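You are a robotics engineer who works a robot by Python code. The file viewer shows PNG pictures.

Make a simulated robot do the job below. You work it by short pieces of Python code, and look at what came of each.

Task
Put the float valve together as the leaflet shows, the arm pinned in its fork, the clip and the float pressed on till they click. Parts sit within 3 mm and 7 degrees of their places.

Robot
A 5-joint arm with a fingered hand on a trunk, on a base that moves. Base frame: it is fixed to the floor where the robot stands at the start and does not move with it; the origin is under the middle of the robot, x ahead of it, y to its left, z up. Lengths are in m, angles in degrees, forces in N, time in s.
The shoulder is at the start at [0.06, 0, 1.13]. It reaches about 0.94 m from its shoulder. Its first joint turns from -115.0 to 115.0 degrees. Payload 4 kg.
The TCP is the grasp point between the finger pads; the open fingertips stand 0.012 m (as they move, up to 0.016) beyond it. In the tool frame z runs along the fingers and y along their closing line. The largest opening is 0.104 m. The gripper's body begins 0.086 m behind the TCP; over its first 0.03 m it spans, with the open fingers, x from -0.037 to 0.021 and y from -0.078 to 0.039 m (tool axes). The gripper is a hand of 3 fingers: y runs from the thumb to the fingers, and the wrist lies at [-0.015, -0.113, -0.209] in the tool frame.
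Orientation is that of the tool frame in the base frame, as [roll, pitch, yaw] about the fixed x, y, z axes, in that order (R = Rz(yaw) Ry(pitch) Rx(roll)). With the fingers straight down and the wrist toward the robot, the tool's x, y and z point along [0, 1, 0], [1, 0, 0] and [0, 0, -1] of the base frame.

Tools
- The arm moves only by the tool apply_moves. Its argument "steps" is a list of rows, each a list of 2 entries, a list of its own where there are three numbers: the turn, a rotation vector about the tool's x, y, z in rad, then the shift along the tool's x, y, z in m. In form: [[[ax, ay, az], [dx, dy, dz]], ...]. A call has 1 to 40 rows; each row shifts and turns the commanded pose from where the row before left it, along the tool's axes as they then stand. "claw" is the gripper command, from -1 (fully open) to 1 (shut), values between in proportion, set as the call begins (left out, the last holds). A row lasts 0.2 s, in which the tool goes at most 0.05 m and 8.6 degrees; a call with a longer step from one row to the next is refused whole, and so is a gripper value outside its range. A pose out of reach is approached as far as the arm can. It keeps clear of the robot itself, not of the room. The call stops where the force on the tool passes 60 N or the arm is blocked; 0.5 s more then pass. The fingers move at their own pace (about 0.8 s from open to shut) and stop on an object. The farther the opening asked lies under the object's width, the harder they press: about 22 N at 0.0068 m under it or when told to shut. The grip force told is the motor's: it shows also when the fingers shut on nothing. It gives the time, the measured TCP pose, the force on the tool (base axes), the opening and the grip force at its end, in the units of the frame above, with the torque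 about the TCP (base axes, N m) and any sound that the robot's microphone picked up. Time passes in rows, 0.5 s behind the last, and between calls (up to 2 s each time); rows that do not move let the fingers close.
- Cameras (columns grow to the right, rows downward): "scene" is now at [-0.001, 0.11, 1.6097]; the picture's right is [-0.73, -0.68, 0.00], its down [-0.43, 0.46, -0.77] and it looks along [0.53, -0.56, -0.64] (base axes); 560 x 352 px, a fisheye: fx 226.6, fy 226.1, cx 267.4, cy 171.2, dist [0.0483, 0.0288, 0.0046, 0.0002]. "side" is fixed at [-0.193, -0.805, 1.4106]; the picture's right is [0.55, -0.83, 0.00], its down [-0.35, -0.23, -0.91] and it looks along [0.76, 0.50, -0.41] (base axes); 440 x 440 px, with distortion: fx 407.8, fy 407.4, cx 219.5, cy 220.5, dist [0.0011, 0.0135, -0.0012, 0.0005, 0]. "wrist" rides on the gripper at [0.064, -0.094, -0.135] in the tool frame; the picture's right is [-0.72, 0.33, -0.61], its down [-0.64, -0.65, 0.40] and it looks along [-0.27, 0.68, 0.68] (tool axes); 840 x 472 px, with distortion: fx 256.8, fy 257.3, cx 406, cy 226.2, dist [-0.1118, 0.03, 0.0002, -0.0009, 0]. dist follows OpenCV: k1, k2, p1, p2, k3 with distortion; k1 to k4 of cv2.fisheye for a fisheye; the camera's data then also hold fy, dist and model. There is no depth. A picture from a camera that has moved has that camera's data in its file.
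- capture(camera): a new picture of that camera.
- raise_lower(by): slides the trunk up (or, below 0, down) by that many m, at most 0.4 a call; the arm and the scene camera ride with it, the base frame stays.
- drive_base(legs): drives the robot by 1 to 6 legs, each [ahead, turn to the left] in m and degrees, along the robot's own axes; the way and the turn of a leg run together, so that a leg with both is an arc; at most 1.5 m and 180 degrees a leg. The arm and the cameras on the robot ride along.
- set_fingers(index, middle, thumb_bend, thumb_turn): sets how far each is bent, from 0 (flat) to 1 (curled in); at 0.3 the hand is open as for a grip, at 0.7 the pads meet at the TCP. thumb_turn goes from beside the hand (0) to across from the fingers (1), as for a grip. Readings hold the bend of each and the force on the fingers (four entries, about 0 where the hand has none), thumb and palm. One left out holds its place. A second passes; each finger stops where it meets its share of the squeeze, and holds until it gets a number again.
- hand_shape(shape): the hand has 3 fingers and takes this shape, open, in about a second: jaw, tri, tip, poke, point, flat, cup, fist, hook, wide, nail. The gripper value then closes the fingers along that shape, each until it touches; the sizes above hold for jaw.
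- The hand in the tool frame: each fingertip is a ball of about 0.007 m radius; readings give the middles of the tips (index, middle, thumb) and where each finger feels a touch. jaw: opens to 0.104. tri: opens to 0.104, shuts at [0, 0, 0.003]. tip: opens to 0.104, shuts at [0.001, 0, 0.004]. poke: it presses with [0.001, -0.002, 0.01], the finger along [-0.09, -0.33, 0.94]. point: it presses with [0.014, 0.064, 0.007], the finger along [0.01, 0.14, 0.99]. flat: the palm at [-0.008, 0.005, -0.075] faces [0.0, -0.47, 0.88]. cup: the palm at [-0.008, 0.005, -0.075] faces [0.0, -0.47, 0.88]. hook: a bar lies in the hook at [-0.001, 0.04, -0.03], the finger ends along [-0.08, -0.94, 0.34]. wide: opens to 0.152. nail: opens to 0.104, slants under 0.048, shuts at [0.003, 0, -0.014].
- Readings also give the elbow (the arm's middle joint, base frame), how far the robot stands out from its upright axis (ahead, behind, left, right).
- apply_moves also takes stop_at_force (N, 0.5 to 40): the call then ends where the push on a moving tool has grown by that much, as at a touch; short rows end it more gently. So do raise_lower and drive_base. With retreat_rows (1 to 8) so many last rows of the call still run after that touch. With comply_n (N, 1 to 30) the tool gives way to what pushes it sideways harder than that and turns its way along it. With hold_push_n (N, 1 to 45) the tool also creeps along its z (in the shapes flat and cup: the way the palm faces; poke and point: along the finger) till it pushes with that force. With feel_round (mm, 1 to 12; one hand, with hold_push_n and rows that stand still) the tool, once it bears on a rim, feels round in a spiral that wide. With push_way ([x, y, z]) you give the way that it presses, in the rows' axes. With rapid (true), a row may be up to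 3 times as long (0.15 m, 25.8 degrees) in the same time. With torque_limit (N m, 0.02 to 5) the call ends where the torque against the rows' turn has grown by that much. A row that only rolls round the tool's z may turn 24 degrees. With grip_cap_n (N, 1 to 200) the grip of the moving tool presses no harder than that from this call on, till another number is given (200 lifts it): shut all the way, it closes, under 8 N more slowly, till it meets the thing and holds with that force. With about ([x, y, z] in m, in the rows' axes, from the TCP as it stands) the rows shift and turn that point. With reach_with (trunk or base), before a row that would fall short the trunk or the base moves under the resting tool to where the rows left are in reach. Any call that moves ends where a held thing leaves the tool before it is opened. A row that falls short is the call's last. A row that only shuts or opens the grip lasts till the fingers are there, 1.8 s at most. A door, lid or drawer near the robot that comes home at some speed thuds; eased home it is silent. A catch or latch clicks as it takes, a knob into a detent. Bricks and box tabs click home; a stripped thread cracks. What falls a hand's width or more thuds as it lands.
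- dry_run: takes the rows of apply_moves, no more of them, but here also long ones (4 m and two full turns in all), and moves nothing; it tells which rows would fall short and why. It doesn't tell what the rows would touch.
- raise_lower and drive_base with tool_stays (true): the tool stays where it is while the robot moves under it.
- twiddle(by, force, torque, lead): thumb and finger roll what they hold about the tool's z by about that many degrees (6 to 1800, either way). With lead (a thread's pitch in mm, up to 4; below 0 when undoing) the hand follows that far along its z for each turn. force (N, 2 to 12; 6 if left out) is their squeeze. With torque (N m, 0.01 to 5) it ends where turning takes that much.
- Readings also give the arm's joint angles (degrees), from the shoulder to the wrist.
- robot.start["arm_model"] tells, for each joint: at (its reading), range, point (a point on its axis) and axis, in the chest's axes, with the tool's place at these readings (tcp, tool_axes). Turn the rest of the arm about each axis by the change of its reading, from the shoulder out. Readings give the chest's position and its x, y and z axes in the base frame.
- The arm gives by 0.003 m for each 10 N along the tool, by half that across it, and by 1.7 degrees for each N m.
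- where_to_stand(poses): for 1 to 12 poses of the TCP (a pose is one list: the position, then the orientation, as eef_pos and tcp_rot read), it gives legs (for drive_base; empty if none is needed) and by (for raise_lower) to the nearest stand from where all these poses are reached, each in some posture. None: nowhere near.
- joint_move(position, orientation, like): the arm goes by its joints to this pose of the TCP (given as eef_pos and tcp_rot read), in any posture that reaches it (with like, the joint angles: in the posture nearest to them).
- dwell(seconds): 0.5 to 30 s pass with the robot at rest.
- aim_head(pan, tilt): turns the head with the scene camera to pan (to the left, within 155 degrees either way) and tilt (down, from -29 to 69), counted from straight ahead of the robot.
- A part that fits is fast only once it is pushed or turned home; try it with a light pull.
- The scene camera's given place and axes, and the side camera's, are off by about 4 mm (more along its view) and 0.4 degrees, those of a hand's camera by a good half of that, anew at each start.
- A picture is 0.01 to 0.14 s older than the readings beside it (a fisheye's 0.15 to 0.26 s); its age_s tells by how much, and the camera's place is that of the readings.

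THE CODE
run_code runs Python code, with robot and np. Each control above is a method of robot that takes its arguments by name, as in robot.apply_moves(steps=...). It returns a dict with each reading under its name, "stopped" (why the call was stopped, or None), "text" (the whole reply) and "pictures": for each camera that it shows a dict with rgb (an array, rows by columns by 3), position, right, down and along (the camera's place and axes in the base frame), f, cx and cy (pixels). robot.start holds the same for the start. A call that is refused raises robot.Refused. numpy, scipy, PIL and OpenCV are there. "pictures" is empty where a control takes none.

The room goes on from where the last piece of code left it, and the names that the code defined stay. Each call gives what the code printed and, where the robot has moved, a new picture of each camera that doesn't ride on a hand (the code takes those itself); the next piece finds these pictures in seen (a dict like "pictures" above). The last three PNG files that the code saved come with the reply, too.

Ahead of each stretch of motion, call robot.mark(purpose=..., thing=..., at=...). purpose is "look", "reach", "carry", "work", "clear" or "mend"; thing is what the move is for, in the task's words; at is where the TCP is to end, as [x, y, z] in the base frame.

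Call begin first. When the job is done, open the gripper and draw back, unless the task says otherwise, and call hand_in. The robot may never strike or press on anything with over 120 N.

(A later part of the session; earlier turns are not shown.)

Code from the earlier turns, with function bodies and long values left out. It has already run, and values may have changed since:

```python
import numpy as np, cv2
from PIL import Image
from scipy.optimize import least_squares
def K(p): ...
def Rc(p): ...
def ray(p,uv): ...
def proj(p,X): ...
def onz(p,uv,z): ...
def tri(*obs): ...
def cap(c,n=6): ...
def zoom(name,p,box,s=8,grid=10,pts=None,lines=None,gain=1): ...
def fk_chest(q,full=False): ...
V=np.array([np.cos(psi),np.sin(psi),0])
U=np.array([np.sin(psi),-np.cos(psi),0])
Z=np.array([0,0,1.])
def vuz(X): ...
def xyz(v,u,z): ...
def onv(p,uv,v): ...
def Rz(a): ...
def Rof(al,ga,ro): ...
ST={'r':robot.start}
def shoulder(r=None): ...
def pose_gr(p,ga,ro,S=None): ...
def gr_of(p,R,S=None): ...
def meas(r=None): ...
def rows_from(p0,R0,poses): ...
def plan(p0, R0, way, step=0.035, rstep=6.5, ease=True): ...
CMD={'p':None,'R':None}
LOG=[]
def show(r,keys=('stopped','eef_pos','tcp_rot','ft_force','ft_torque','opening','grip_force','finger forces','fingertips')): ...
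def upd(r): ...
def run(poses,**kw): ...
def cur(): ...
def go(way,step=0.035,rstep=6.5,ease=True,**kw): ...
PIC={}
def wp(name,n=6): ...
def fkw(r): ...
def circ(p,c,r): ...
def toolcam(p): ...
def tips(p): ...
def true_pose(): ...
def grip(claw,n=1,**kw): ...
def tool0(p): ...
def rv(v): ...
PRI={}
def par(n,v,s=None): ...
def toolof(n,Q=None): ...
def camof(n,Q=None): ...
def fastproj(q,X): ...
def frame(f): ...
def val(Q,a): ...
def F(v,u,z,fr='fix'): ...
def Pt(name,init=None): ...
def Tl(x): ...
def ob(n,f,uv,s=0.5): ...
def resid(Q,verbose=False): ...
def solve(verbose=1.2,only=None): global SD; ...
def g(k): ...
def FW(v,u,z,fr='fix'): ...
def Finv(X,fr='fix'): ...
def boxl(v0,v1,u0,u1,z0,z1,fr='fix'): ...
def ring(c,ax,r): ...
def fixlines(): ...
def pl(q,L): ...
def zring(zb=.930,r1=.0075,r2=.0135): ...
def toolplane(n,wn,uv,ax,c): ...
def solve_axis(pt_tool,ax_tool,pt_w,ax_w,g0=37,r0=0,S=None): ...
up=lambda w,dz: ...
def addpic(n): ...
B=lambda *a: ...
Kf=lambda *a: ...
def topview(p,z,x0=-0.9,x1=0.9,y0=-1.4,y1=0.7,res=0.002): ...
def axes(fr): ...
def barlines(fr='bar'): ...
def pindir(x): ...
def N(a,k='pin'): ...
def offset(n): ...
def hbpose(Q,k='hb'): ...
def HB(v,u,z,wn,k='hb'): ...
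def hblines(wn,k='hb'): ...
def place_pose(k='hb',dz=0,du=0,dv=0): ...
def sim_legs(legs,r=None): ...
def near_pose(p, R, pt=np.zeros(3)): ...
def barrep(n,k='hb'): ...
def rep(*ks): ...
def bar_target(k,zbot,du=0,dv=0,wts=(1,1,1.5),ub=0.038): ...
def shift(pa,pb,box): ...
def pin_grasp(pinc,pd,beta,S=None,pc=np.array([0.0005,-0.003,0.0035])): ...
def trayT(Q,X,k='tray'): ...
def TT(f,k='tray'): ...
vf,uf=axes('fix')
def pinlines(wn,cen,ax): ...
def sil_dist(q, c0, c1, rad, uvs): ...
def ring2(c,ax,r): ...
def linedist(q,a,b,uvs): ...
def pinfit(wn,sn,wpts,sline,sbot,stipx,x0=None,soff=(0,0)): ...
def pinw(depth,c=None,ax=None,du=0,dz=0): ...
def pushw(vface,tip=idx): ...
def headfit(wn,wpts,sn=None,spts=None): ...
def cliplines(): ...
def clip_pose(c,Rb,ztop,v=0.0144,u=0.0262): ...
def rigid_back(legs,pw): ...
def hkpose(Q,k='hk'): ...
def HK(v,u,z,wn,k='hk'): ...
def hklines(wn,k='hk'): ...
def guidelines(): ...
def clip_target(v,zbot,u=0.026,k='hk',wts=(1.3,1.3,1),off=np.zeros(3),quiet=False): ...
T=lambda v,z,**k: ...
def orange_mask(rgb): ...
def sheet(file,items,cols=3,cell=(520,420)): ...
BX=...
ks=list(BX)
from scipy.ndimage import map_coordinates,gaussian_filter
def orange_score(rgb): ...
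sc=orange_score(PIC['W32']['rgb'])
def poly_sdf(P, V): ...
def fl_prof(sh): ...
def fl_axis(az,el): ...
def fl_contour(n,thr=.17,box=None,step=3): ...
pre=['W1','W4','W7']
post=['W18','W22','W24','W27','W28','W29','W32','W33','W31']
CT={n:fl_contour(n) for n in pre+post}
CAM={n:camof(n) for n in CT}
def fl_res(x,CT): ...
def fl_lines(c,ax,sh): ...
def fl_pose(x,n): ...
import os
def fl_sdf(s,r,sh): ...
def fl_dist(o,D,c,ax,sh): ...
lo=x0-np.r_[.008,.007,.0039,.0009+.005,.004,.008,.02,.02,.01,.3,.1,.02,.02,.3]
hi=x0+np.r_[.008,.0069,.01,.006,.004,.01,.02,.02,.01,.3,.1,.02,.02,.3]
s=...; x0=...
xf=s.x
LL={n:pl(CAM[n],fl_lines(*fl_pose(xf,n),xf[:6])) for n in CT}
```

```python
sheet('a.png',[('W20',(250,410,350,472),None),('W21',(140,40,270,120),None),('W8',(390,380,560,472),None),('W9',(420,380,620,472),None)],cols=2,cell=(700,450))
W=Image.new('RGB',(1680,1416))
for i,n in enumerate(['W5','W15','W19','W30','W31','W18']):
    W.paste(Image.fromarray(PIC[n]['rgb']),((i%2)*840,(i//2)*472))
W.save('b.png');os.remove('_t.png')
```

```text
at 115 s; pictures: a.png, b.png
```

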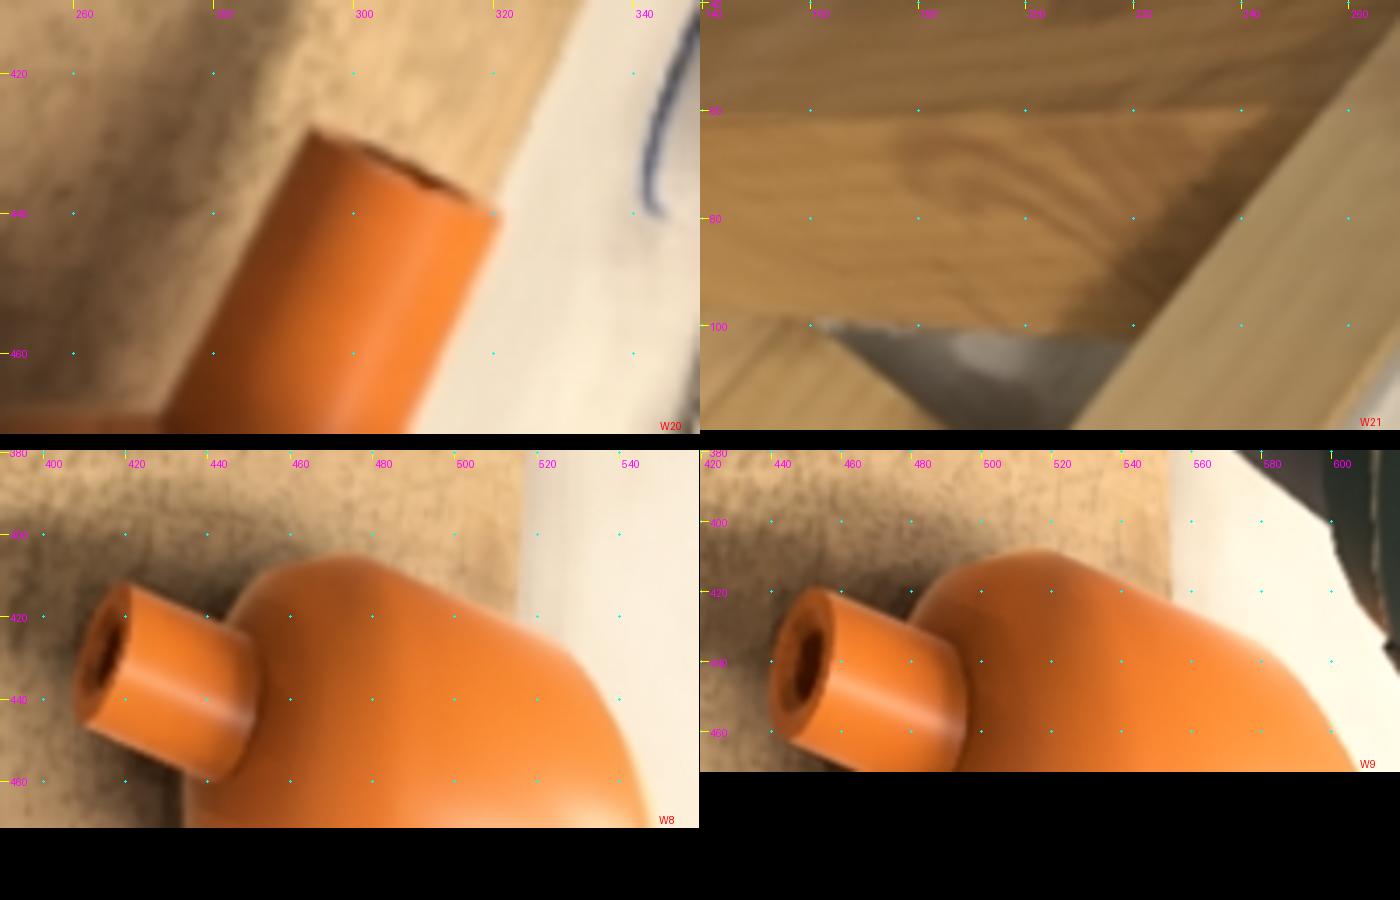

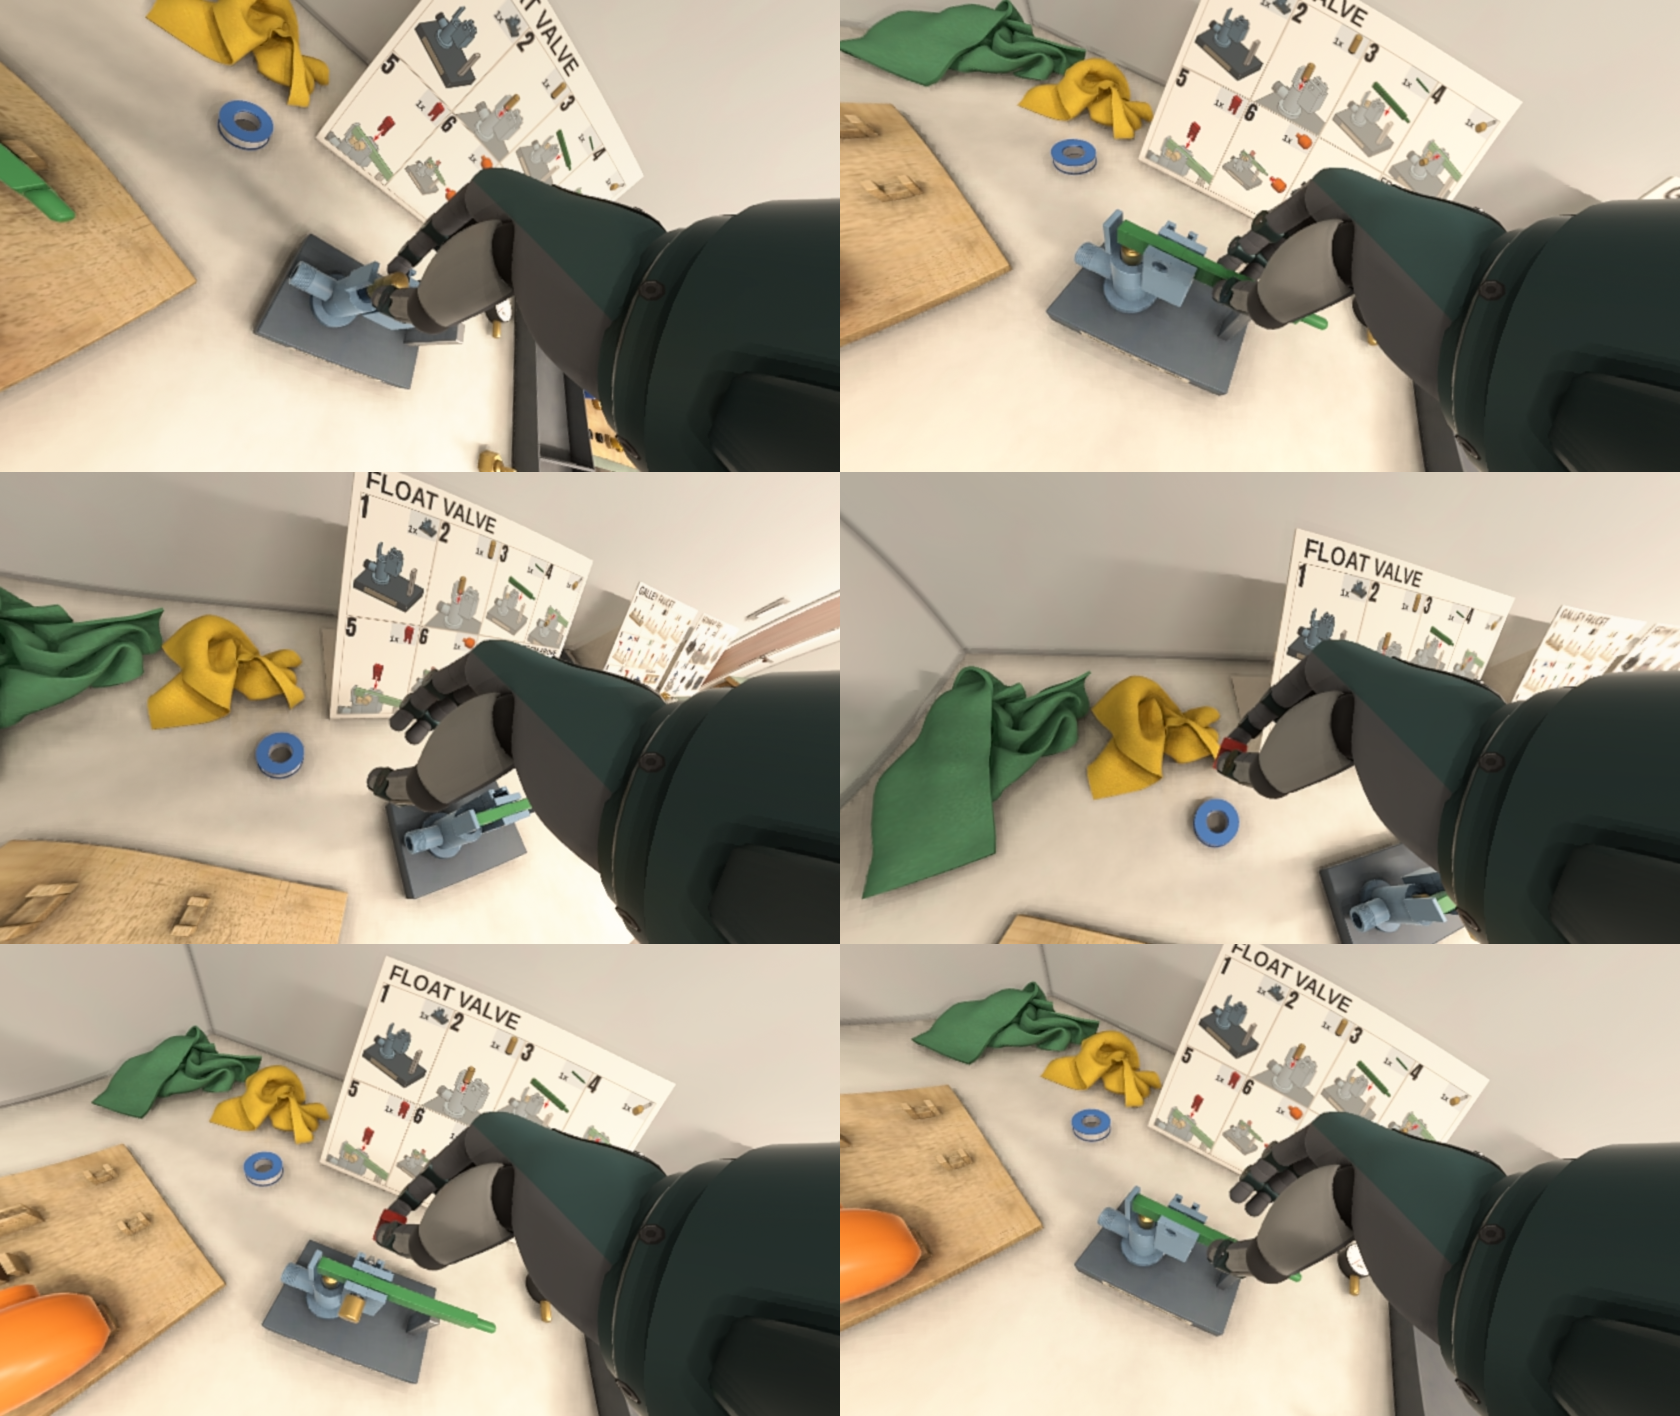

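```python
seenw=set()
for L_ in LOG:
    if L_.get('shape')=='jaw' and 'fingertips' in L_:
        k=round(L_['opening'],3)
        if k not in seenw: seenw.add(k);print(k,L_['fingertips'],L_['grip_force'])
am=robot.start['arm_model']
print(am)
sheet('a.png',[('W1',(392,365,432,415),None),('W28',(435,350,495,395),None),('W29',(465,345,525,390),None),('W31',(85,345,135,400),None)],cols=2,cell=(600,500));os.remove('_t.png')
```

```text
0.098 [[0.0061, 0.0566, 0.0028], [-0.0122, 0.056, 0.0049], [-0.0001, -0.0576, 0.0017]] 0.1
0.039 [[0.0057, 0.0266, 0.004], [-0.0101, 0.0269, 0.0046], [-0.0003, -0.0268, 0.0028]] 0.1
0.003 [[0.0103, 0.0047, 0.0035], [-0.011, 0.007, 0.0035], [0.0009, -0.0136, 0.003]] 17.6
0.002 [[0.0095, 0.0028, 0.0041], [-0.011, 0.007, 0.0035], [0.0005, -0.0144, 0.0037]] 18.3
0.004 [[0.0087, 0.0047, 0.0037], [-0.0105, 0.0069, 0.0034], [0.0018, -0.0128, 0.0021]] 18.1
0.032 [[0.0062, 0.0234, 0.0038], [-0.0113, 0.0225, 0.0039], [-0.0003, -0.0238, 0.0032]] 0.1
{'at': [0.05, 0.01, 0.0, 146.68, -0.01, 31.24, 0.0], 'range': [[-112.0, 112.0], [-18.0, 155.0], [0.0, 0.0], [2.0, 147.0], [0.0, 0.0], [-115.0, 115.0], [-172.0, 172.0]], 'point': [[0.06, -0.0001, -0.0999], [0.06, -0.0001, 0.0001], [0.06, -0.0001, 0.1019], [0.0974, -0.0001, 0.3394], [0.191, -0.0002, 0.2651], [0.3234, -0.0003, 0.0636], [0.3259, -0.0003, -0.0064]], 'axis': [[0.0, 0.0001, -1.0], [0.0009, 1.0, 0.0001], [0.0, 0.0, 0.0], [0.0009, 1.0, 0.0001], [0.0, 0.0, 0.0], [0.0009, 1.0, 0.0001], [0.036, 0.0, -0.9994]], 'slides': [False, False, False, False, False, False, False], 'tcp': [0.2966, 0.0148, -0.1729], 'tool_axes': [[0.001, 1.0, 0.0001], [0.8198, -0.0008, -0.5727], [-0.5726, 0.0006, -0.8198]]}
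at 115 s; pictures: a.png
```

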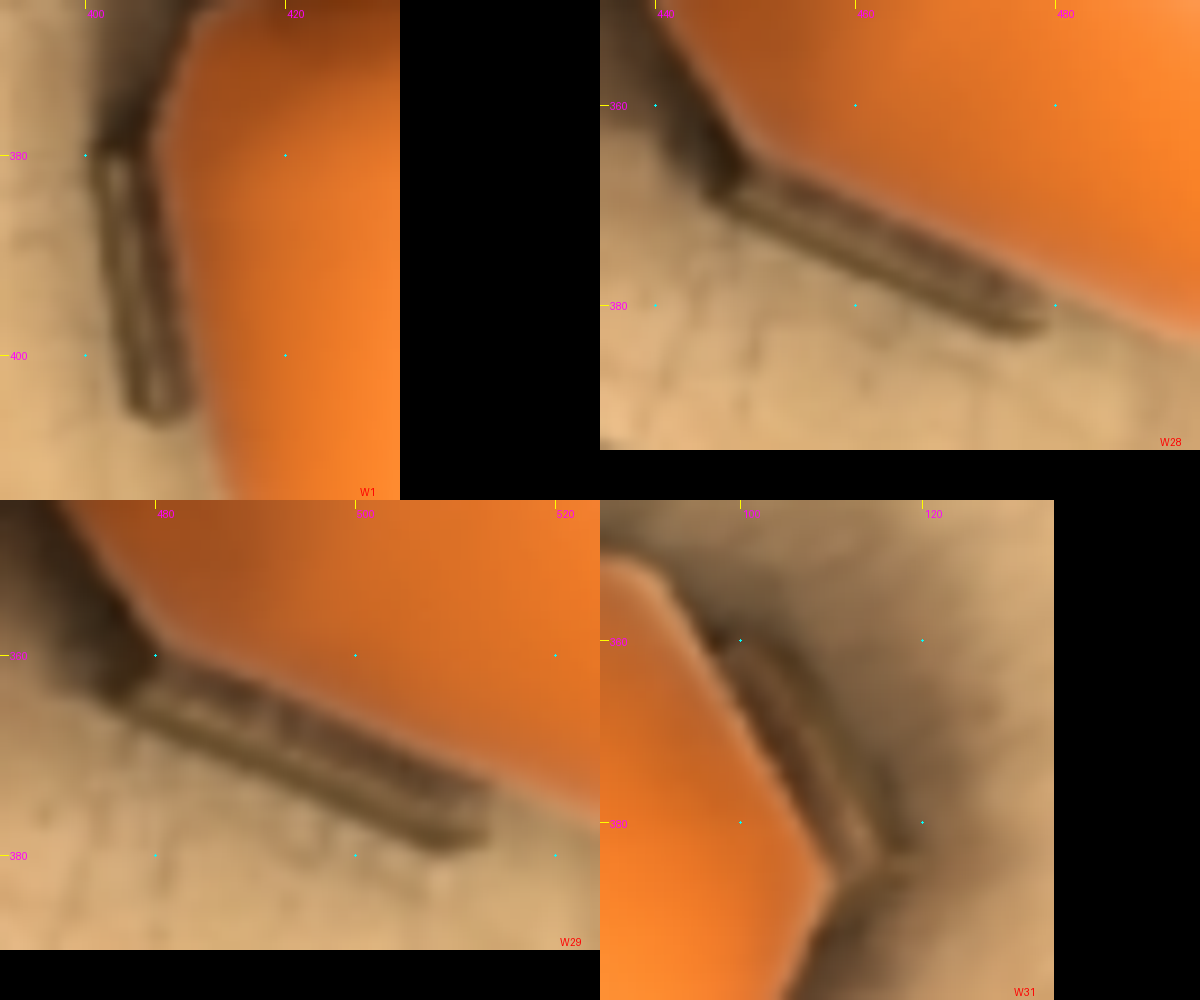

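```python
def fl_sil(q,c,ax,sh,N=120):
    # silhouette points and outward normals in the image, from the convex hulls of body and neck
    R,a,h,R2,rn,ln=sh;out=[]
    e1=np.cross(ax,Z);e1/=np.linalg.norm(e1);e2=np.cross(ax,e1);t=np.linspace(0,2*np.pi,180,endpoint=False)
    cir=np.cos(t)[:,None]*e1+np.sin(t)[:,None]*e2
    M=np.array([q['right'],q['down'],q['along']]).T
    from scipy.spatial import ConvexHull
    for part in([(-h,R2),(-a,R),(a,R),(h,R2)],[(h,rn),(h+ln,rn)]):
        X=np.vstack([c+s_*ax+r_*cir for s_,r_ in part]);C=(X-q['position'])@M;H=X[ConvexHull(C[:,:2]/C[:,2:]).vertices]
        P=[]
        for A,B in zip(H,np.roll(H,-1,0)):
            k=max(1,int(np.linalg.norm(B-A)/.001));P+=[A+(B-A)*i/k for i in range(k)]
        uv=fastproj(q,np.array(P));tg=np.roll(uv,-1,0)-np.roll(uv,1,0);nn=np.c_[tg[:,1],-tg[:,0]];nn/=np.linalg.norm(nn,axis=1)[:,None]+1e-12
        if np.mean(np.sum(nn*(uv-uv.mean(0)),1))<0: nn=-nn
        sarc=np.r_[0,np.cumsum(np.linalg.norm(np.diff(uv,axis=0),axis=1))];_,ix=np.unique((sarc/2).astype(int),return_index=True)
        uv,nn=uv[ix],nn[ix]
        d,_=fl_dist(q['position'],ray(q,uv),c,ax,sh);ok=d>-.0003
        out.append((uv[ok],nn[ok]))
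    return np.vstack([o[0] for o in out]),np.vstack([o[1] for o in out])
def fl_edges(n,q,c,ax,sh,rng=3):
    uv,nn=fl_sil(q,c,ax,sh);rgb=PIC[n]['rgb'].astype(float);H,Wd=rgb.shape[:2];sc=orange_score(PIC[n]['rgb'])
    lum=gaussian_filter(rgb@[.299,.587,.114],.5);ts=np.arange(-rng,rng+.01,.25);pts=[]
    S_=lambda im,P:map_coordinates(im,[P[...,1],P[...,0]],order=1,mode='nearest')
    for p_,n_ in zip(uv,nn):
        if not(5<p_[0]<Wd-6 and 5<p_[1]<H-6): continue
        if S_(sc,(p_-4*n_)[None])[0]<.2 or S_(sc,(p_+5*n_)[None])[0]>.2 or S_(rgb[...,0],(p_+4*n_)[None])[0]-S_(rgb[...,2],(p_+4*n_)[None])[0]<18: continue
        tg=np.array([-n_[1],n_[0]]);P=p_+ts[:,None,None]*n_+np.array([-1,0,1])[None,:,None]*tg
        gl=np.abs((S_(lum,P+.5*n_)-S_(lum,P-.5*n_)).mean(1));i=gl.argmax()
        if 0<i<len(ts)-1 and gl[i]>7: pts.append(p_+ts[i]*n_)
    return np.array(pts).reshape(-1,2)
pre=['W1','W4','W7','W8','W9'];post=['W18','W20','W22','W23','W24','W25','W26','W27','W28','W29','W31','W32','W33','W34']
CAM={n:camof(n) for n in pre+post};x0=xf.copy()
for it in range(2):
    CT={n:fl_edges(n,CAM[n],*fl_pose(x0,n),x0[:6],rng=3-it) for n in pre+post};CT={n:c for n,c in CT.items() if len(c)>3}
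    s=least_squares(fl_res,x0,args=(CT,),loss='cauchy',f_scale=.7,x_scale=[.001]*9+[.02,.02,.001,.001,.02],max_nfev=15);x0=s.x
    print(x0[:6]*1000,x0[6:9],np.degrees(x0[9:11]),x0[11:13],np.degrees(x0[13]),np.median(np.abs(s.fun)),{n:len(c) for n,c in CT.items()})
xf=x0
for n,uvs in {'W28':[(449,367.5),(477,380.5)],'W29':[(478,363.5),(511,377)],'W1':[(403,380),(407,405)],'W31':[(101,361),(114,383)]}.items():
    c,ax=fl_pose(xf,n);lat=np.cross(Z,ax)
    print(n,[[tuple(np.round([(onz(CAM[n],uv,z)-c)@ax*1e3,(onz(CAM[n],uv,z)-c)@lat*1e3],1).tolist()) for uv in uvs] for z in(.866,.872,.878)])
```

```text
[26.8112 17.0763 26.819  21.4235  9.4427 25.0851] [ 0.5155 -0.1794  0.8899] [38.7126  1.2387] [ 0.5141 -0.1768] 36.68783167708048 0.31916996769352174 {'W1': 96, 'W4': 112, 'W7': 124, 'W8': 96, 'W9': 32, 'W18': 91, 'W20': 49, 'W22': 50, 'W23': 64, 'W24': 66, 'W25': 59, 'W26': 63, 'W27': 63, 'W28': 75, 'W29': 50, 'W31': 113, 'W32': 104, 'W33': 112, 'W34': 109}
[26.7724 17.5226 27.2353 20.9958  9.4555 24.6725] [ 0.5155 -0.1793  0.89  ] [38.6376  1.0048] [ 0.514  -0.1768] 36.66862336595624 0.28175305409151374 {'W1': 98, 'W4': 111, 'W7': 119, 'W8': 98, 'W9': 16, 'W18': 92, 'W20': 48, 'W22': 48, 'W23': 58, 'W24': 53, 'W25': 47, 'W26': 59, 'W27': 65, 'W28': 73, 'W29': 49, 'W31': 110, 'W32': 105, 'W33': 114, 'W34': 113}
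W28 [[(11.4, 22.4), (-15.2, 22.7)], [(13.7, 24.5), (-12.1, 24.8)], [(16.1, 26.7), (-9.0, 26.9)]]
W29 [[(12.8, 22.9), (-14.9, 22.4)], [(15.7, 25.4), (-11.1, 24.9)], [(18.6, 27.9), (-7.3, 27.3)]]
W1 [[(13.2, 21.9), (-14.0, 22.1)], [(15.5, 25.5), (-11.1, 25.6)], [(17.8, 29.0), (-8.2, 29.2)]]
W31 [[(16.3, -22.6), (-10.2, -22.8)], [(12.8, -24.5), (-13.3, -24.7)], [(9.2, -26.3), (-16.4, -26.6)]]
at 115 s; pictures: none, as the robot has not moved
```

```python
FSH=xf[:6].copy();FC=np.r_[xf[6:8],.8893];FAX=fl_axis(xf[9],0)
NE=FSH[2]+FSH[5];print('neck end from centre',NE)
Snow=shoulder();print(Snow,ST['r']['chest position'])
for legs in ([[.543,-29]],[[.50,-29]],[[.47,-29]]):
    S2,path=sim_legs(legs);print(legs,'shoulder',S2,'base vu',[np.round([path[i,:2]@V[:2],path[i,:2]@U[:2]],3) for i in(0,10,19)],np.degrees(path[-1,2]))
    for phi in (12,15,18):
        axt=np.array([np.cos(np.radians(phi)),0,np.sin(np.radians(phi))]);pt=np.array([-.0025,-.001,.0015])
        w=solve_axis(pt,axt,FC,FAX,37,20,S2);R=pose_gr(*w,S2)
        wf=solve_axis(pt,axt,FW(0,.1263+NE,.9593),-uf,45,10);Rf=pose_gr(*wf)
        print(' phi',phi,'pick',np.round(w[0],4),np.round(w[1:],1),'beta',round(np.degrees(np.arcsin(-R[2,1])),1),np.round(gr_of(w[0],R,S2),3),'| place',np.round(wf[1:],1),'beta',round(np.degrees(np.arcsin(-Rf[2,1])),1),np.round(gr_of(wf[0],Rf),3))
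```

```text
neck end from centre 0.05190776847058545
[-0.149  -0.4215  1.1311] [-0.164, -0.4796, 1.1311]
[[0.543, -29]] shoulder [0.1377 0.0339 1.1311] base vu [array([0.075, 0.474]), array([0.052, 0.204]), array([ 0.09 , -0.037])] 46.510736040032086
 phi 12 pick [ 0.5179 -0.179   0.8911] [31.6 23.2] beta 7.3 [-32.889  31.604  23.172  -0.      0.334  -0.026] | place [45.1 16.9] beta -6.7 [-14.502  45.109  16.946  -0.      0.458   0.017]
 phi 15 pick [ 0.5177 -0.1788  0.8914] [40.8 23.4] beta -1.3 [-32.901  40.751  23.353  -0.      0.301  -0.044] | place [124.2   0.9] beta -87.1 [-13.584 124.202   0.904  -0.      0.387  -0.274]
!! residual [ 0.0003  0.0011  0.      0.0058 -0.0031 -0.    ]
 phi 18 pick [ 0.5173 -0.1786  0.8917] [51.1 22.9] beta -11.2 [-32.872  51.097  22.924  -0.      0.268  -0.071] | place [93.3 10.2] beta -55.0 [-14.124  93.251  10.235   0.      0.365  -0.151]
[[0.5, -29]] shoulder [ 0.117  -0.0034  1.1311] base vu [array([0.076, 0.476]), array([0.054, 0.228]), array([0.089, 0.006])] 46.510736040032086
 phi 12 pick [ 0.5181 -0.1792  0.891 ] [24.4 29.1] beta 15.1 [-27.647  24.385  29.095  -0.      0.361  -0.016] | place [45.1 16.9] beta -6.7 [-14.502  45.109  16.946  -0.      0.458   0.017]
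 phi 15 pick [ 0.5179 -0.1791  0.8912] [31.  29.8] beta 9.1 [-27.687  30.983  29.761  -0.      0.335  -0.026] | place [124.2   0.9] beta -87.1 [-13.584 124.202   0.904  -0.      0.387  -0.274]
!! residual [ 0.0003  0.0011  0.      0.0058 -0.0031 -0.    ]
 phi 18 pick [ 0.5177 -0.179   0.8914] [38.  30.1] beta 2.8 [-27.708  37.962  30.115  -0.      0.31   -0.04 ] | place [93.3 10.2] beta -55.0 [-14.124  93.251  10.235   0.      0.365  -0.151]
[[0.47, -29]] shoulder [ 0.1027 -0.0293  1.1311] base vu [array([0.076, 0.477]), array([0.056, 0.244]), array([0.088, 0.035])] 46.510736040032086
 phi 12 pick [ 0.5182 -0.1792  0.8909] [21.2 33.1] beta 18.6 [-23.985  21.168  33.066  -0.      0.376  -0.013] | place [45.1 16.9] beta -6.7 [-14.502  45.109  16.946  -0.      0.458   0.017]
 phi 15 pick [ 0.518  -0.1792  0.8911] [26.8 33.9] beta 13.8 [-24.032  26.759  33.931  -0.      0.353  -0.02 ] | place [124.2   0.9] beta -87.1 [-13.584 124.202   0.904  -0.      0.387  -0.274]
!! residual [ 0.0003  0.0011  0.      0.0058 -0.0031 -0.    ]
 phi 18 pick [ 0.5178 -0.1792  0.8913] [32.6 34.6] beta 8.8 [-24.066  32.56   34.57   -0.      0.331  -0.03 ] | place [93.3 10.2] beta -55.0 [-14.124  93.251  10.235   0.      0.365  -0.151]
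at 115 s; pictures: none, as the robot has not moved
```

```python
w0_=T(.0145,.9510,u=.0262)
wup=(w0_[0]+np.array([0,0,.055])-0.012*vf,w0_[1],w0_[2])
robot.mark(purpose='clear',thing='clip',at=[float(x) for x in wup[0]])
pz=(w0_[0],pose_gr(*w0_))
poses,rows=plan(*pz,[up(w0_,.022),wup],0.02,6.5,True)
r=run([pz,pz,pz]+poses,claw=1-2*.026/.104)
print([l for l in r['text'].split('\n') if 'heard' in l])
addpic('W40');PRI['eW40']=PRI['eW30'];PIC['S40']=cap('side',4)
zoom('a.png',PIC['W40'],(300,260,540,420),s=5,gain=1.2)
zoom('b.png',PIC['S40'],(205,215,305,330),s=8)
print(shift(PIC['S20'],PIC['S40'],(245,295,290,325)))
```

```text
err mm [ 0.4041 -0.0438 -0.857 ] deg [ 0.0107 -0.0183 -0.029 ]
stopped: None | eef_pos: [0.5153, -0.4209, 1.0383] | tcp_rot: [179.7, -24.5, 58.6] | ft_force: [0.5, 0.2, -0.1] | ft_torque: [-0.02, 0.0, -0.01] | opening: 0.0264 | grip_force: 0.1 | finger forces: [0.0, 0.0, 0.1, 0.1, 0.0, 0.1] | fingertips: [[-0.0001, 0.0207, 0.0044], [-0.0092, -0.0048, -0.0467], [-0.0002, -0.0216, 0.0027]]
[]
tool [ 0.5154 -0.4214  1.0386] cmd [ 0.5149 -0.4209  1.0392] diff [ 0.4897 -0.5292 -0.5505]
(array([-0.0073,  0.0316]), 0.999)
at 117 s; pictures: scene, side, a.png, b.png
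```

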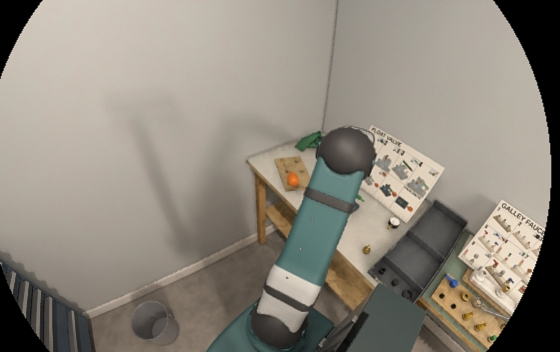

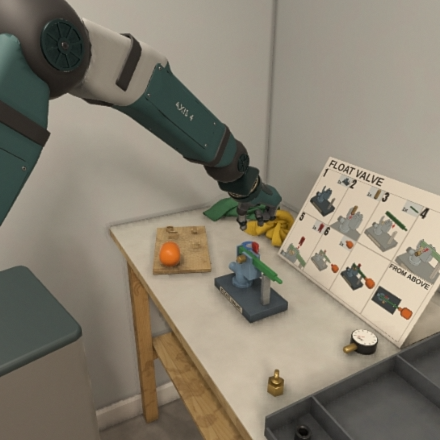

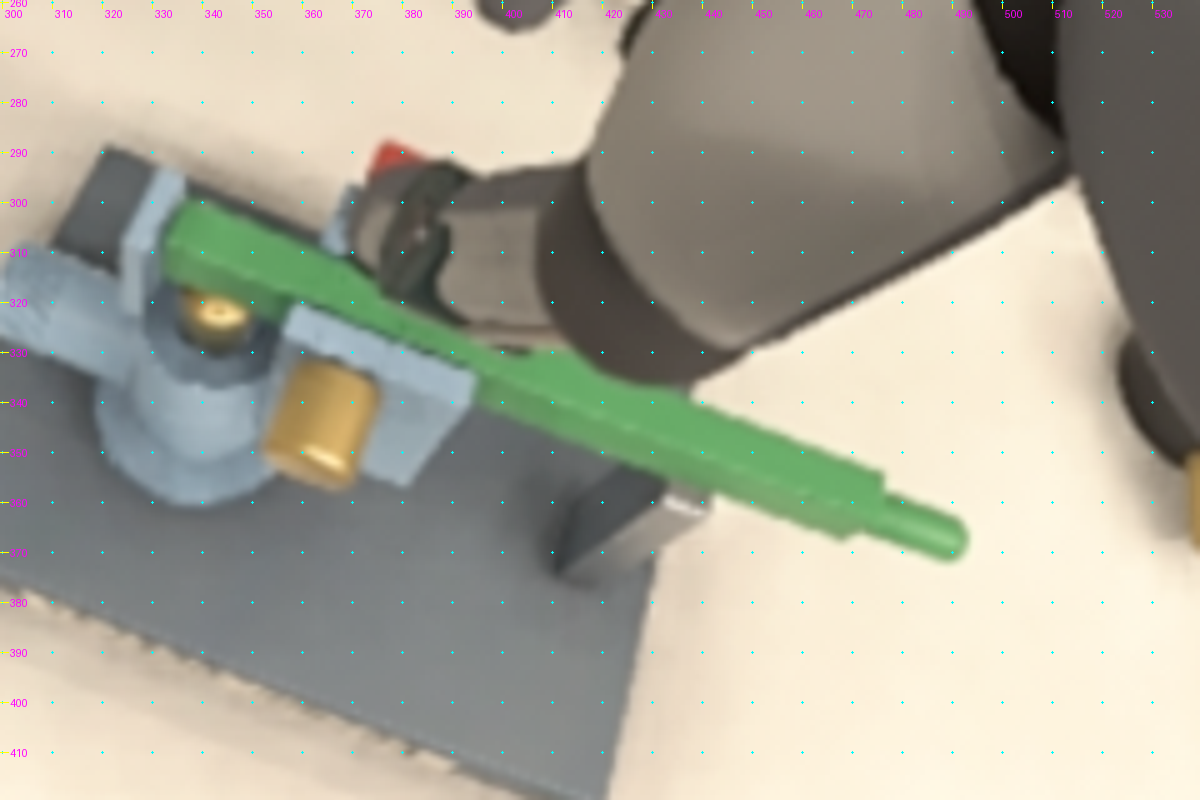

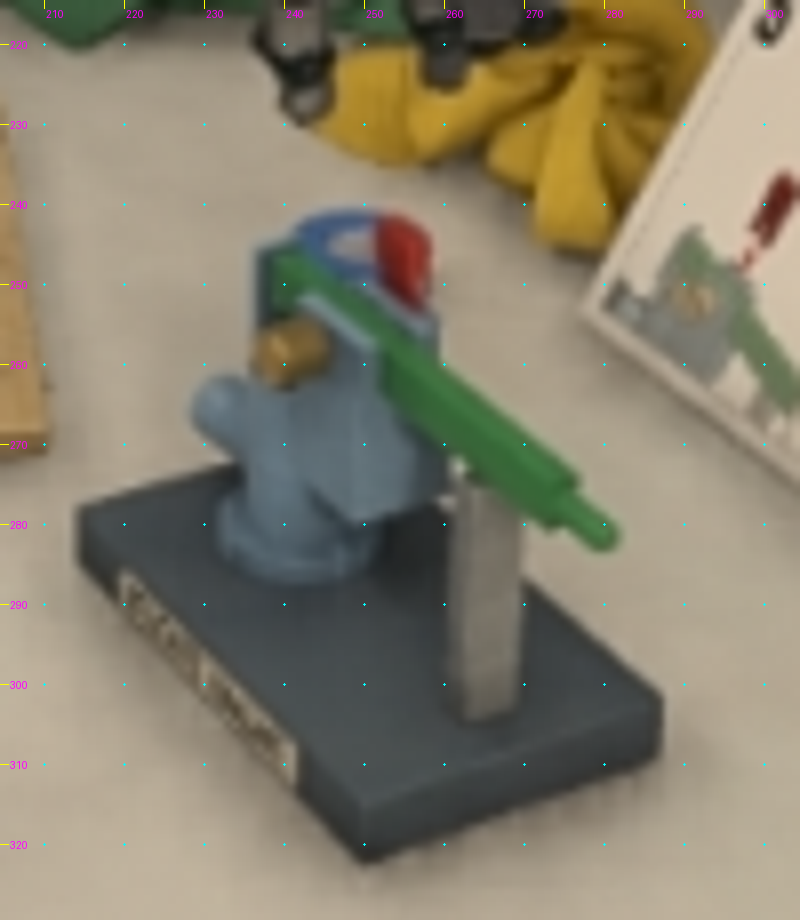

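```python
legs=[[.543,-29]];S2,path=sim_legs(legs)
PHI=13.5;AXT=np.array([np.cos(np.radians(PHI)),0,np.sin(np.radians(PHI))]);PT=np.array([-.0025,-.001,.0015])
wg=solve_axis(PT,AXT,FC,FAX,37,20,S2);print(wg)
pre_=wg[0]+np.array([0,0,.075]);pr=rigid_back(legs,pre_);print(pr,vuz(pr))
p0,R0=cur();g0=gr_of(p0,R0)
mid=(p0*.55+pr*.45);mid[2]=1.03
way=[(mid,g0[1]*.55+wg[1]*.45,g0[2]*.55+wg[2]*.45),(pr,wg[1],wg[2])]
poses,rows=plan(p0,R0,way,.04)
print(len(rows),robot.dry_run(steps=rows)['text'][:300])
robot.mark(purpose='reach',thing='float',at=[float(x) for x in wg[0]])
r=upd(robot.hand_shape(shape='jaw'));show(r)
r=run(poses,claw=1-2*.078/.104,grip_cap_n=16)
print(r['joint angles'])
```

```text
(array([ 0.5178, -0.1789,  0.8913]), np.float64(36.081387672168184), np.float64(23.315851893637575))
[ 0.2868 -0.4232  0.9663] [0.4523 0.2382 0.9663]
8 every row is in reach
fingertips at the last pose, as now bent (base frame): [[0.306, -0.43, 0.96], [0.277, -0.44, 1.009], [0.267, -0.414, 0.964]]
stopped: None | eef_pos: [0.5152, -0.4204, 1.0383] | tcp_rot: [179.7, -24.5, 58.6] | ft_force: [0.2, -0.3, 0.0] | ft_torque: [0.02, 0.02, 0.01] | opening: 0.0967 | grip_force: 0.0 | finger forces: [0.0, 0.1, 0.1, 0.0, 0.0, 0.0] | fingertips: [[0.003, 0.0553, 0.0039], [-0.0105, 0.0561, 0.0038], [-0.0004, -0.0579, 0.002]]
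err mm [-0.0743  1.0626 -0.9848] deg [-0.0757  0.0254  0.2089]
stopped: None | eef_pos: [0.2867, -0.4221, 0.9653] | tcp_rot: [-176.8, -13.4, 67.1] | ft_force: [0.0, -1.0, -0.2] | ft_torque: [0.01, 0.02, -0.04] | opening: 0.0776 | grip_force: 0.1 | finger forces: [0.1, 0.0, 0.1, 0.0, 0.0, 0.1] | fingertips: [[0.0059, 0.0455, 0.004], [-0.0109, 0.0461, 0.0046], [0.0, -0.0463, 0.0029]]
[79.4, 11.1, 0.0, 137.9, 0.0, -5.0, 23.1]
at 120 s; pictures: scene, side
```

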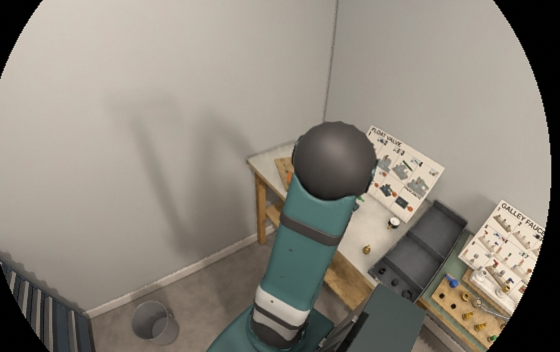

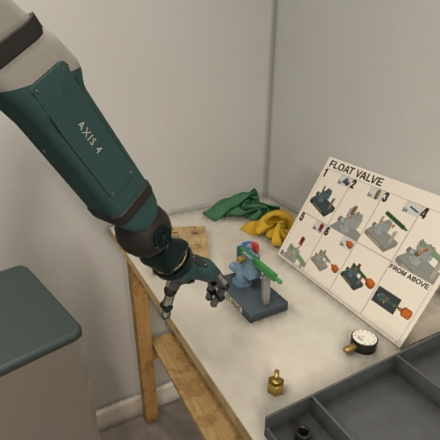

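```python
addpic('W41');PRI['eW41']=PRI['eW30']
S2,path=sim_legs(legs)
P_=np.array([vuz(x[3:]) for x in path]);print(np.round(P_[::2],3))
near=P_[(P_[:,1]>0.02)&(P_[:,1]<0.26)];print('max v beside fixture',near[:,0].max()+.06)
assert near[:,0].max()+.06<0.59
r=upd(robot.drive_base(legs=legs));show(r);print(r['robot x, y, heading'],r['chest position'])
CMD['p']=None
addpic('W42');PRI['eW42']=PRI['eW30']
q=camof('W42');L=pl(q,fl_lines(FC,FAX,FSH))
zoom('a.png',PIC['W42'],(0,0,840,472),s=1.6,grid=50,lines=L)
zoom('b.png',PIC['W41'],(0,0,840,472),s=1.6,grid=50)
```

```text
tool [ 0.2864 -0.4228  0.9657] cmd [ 0.2868 -0.4232  0.9663] diff [-0.4021  0.404  -0.5482]
[[ 0.452  0.22   0.965]
 [ 0.454  0.186  0.965]
 [ 0.458  0.153  0.965]
 [ 0.464  0.119  0.965]
 [ 0.471  0.086  0.965]
 [ 0.48   0.053  0.965]
 [ 0.491  0.021  0.965]
 [ 0.503 -0.011  0.965]
 [ 0.517 -0.042  0.965]
 [ 0.533 -0.072  0.965]]
max v beside fixture 0.551114087413471
stopped: None | eef_pos: [0.5181, -0.1726, 0.9654] | tcp_rot: [-176.7, -13.3, 38.2] | ft_force: [-0.2, 0.0, -0.4] | ft_torque: [0.02, 0.04, 0.04] | opening: 0.0776 | grip_force: 0.0 | finger forces: [0.0, 0.1, 0.0, 0.0, 0.0, 0.0] | fingertips: [[0.0059, 0.0455, 0.004], [-0.0109, 0.0461, 0.0046], [0.0, -0.0463, 0.0029]]
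[0.094, -0.0082, 46.8] [0.0966, -0.0072, 1.1296]
tool [ 0.5182 -0.1731  0.9658] cmd None diff None
at 124 s; pictures: scene, side, a.png, b.png
```

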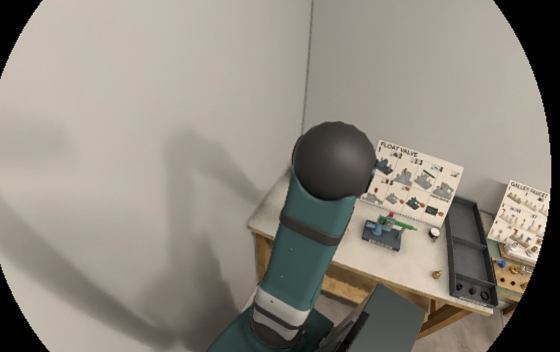

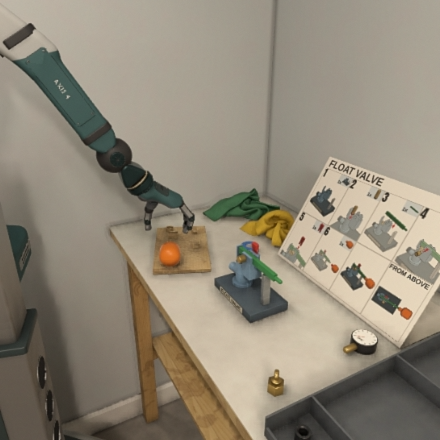

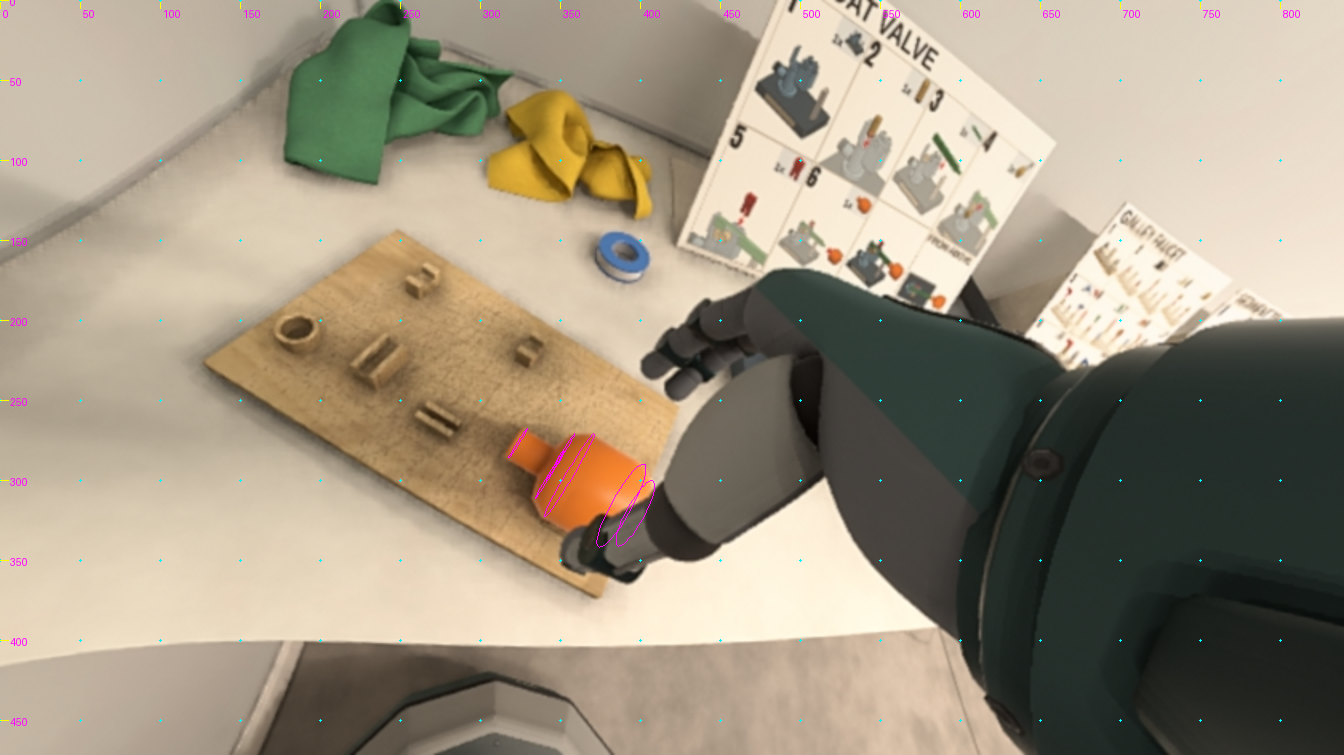

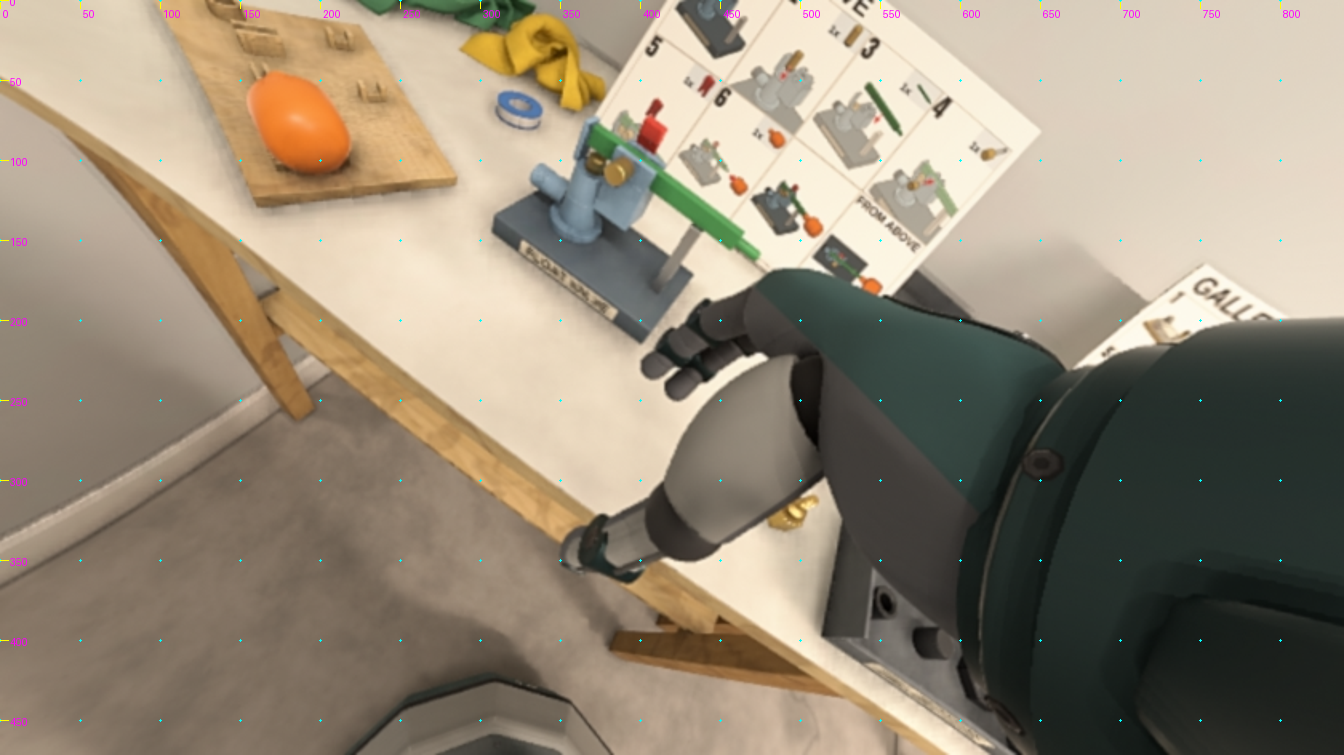

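```python
def fl_fit(n,c,ax,sh=None,free=(0,1,3),rng=3,its=2):
    sh=FSH if sh is None else sh
    q=camof(n);x=np.r_[c,np.arctan2(ax[1],ax[0]),np.arcsin(ax[2])];free=list(free)
    for it in range(its):
        E=fl_edges(n,q,x[:3],fl_axis(x[3],x[4]),sh,rng=max(2,rng-it));D=ray(q,E)
        def f(y):
            z=x.copy();z[free]=y;d,t0=fl_dist(q['position'],D,z[:3],fl_axis(z[3],z[4]),sh);return d/t0*257
        s=least_squares(f,x[free],loss='cauchy',f_scale=.6,x_scale=np.array([.001]*3+[.02]*2)[free]);x[free]=s.x
    print(n,'n',len(E),'med',np.median(np.abs(s.fun)).round(2),x[:3],np.degrees(x[3:]));return x[:3],fl_axis(x[3],x[4]),E
c42,a42,E=fl_fit('W42',FC,FAX);print(FC)
FC=(FC+c42)/2
t,R=toolof('W42');pm=meas()[0];pc=(t+pm)/2+np.array([0,0,.0006]);gq=gr_of(pc,R);print(gq)
CMD['p'],CMD['R']=pc,pose_gr(pc,gq[1],gq[2])
wg=solve_axis(PT,AXT,FC,FAX,37,20);print(wg)
robot.mark(purpose='reach',thing='float',at=[float(x) for x in wg[0]])
r=go([up(wg,.04),wg],step=.02)
addpic('W43');PRI['eW43']=PRI['eW30']
c43,a43,E=fl_fit('W43',FC,FAX)
t,R=toolof('W43');print('float in tool',R.T@(c43-t)*1000,R.T@a43)
q=camof('W43');L=pl(q,fl_lines(c43,a43,FSH))
zoom('a.png',PIC['W43'],(280,180,500,400),s=4.5,grid=20,lines=L,pts=E)
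```

```text
W42 n 81 med 0.2 [ 0.5161 -0.177   0.8893] [38.5358  0.    ]
[ 0.5155 -0.1793  0.8893]
(np.float64(-32.425283212863), np.float64(35.94037878918483), np.float64(23.323695793829472), np.float64(-0.14488226027617504), np.float64(0.3166618820982635), np.float64(0.042704674161420986))
(array([ 0.5181, -0.1777,  0.8913]), np.float64(36.36368011643616), np.float64(23.157010179544123))
err mm [-1.0341 -0.2635 -0.8905] deg [ 0.0252  0.1252 -0.1377]
stopped: None | eef_pos: [0.5171, -0.178, 0.8904] | tcp_rot: [-177.0, -13.4, 37.8] | ft_force: [-0.6, -1.2, 0.0] | ft_torque: [-0.07, 0.0, -0.03] | opening: 0.0776 | grip_force: 0.1 | finger forces: [0.0, 0.1, 0.0, 0.0, 0.0, 0.0] | fingertips: [[0.0059, 0.0455, 0.004], [-0.0109, 0.0461, 0.0046], [0.0, -0.0463, 0.0029]]
tool [ 0.5172 -0.1782  0.8908] cmd [ 0.5181 -0.1777  0.8913] diff [-0.9365 -0.4943 -0.5259]
W43 n 90 med 0.4 [ 0.5159 -0.1784  0.8893] [39.4824  0.    ]
float in tool [-1.454  -0.5896  1.1913] [ 0.9725 -0.0159  0.2324]
at 125 s; pictures: scene, side, a.png
```

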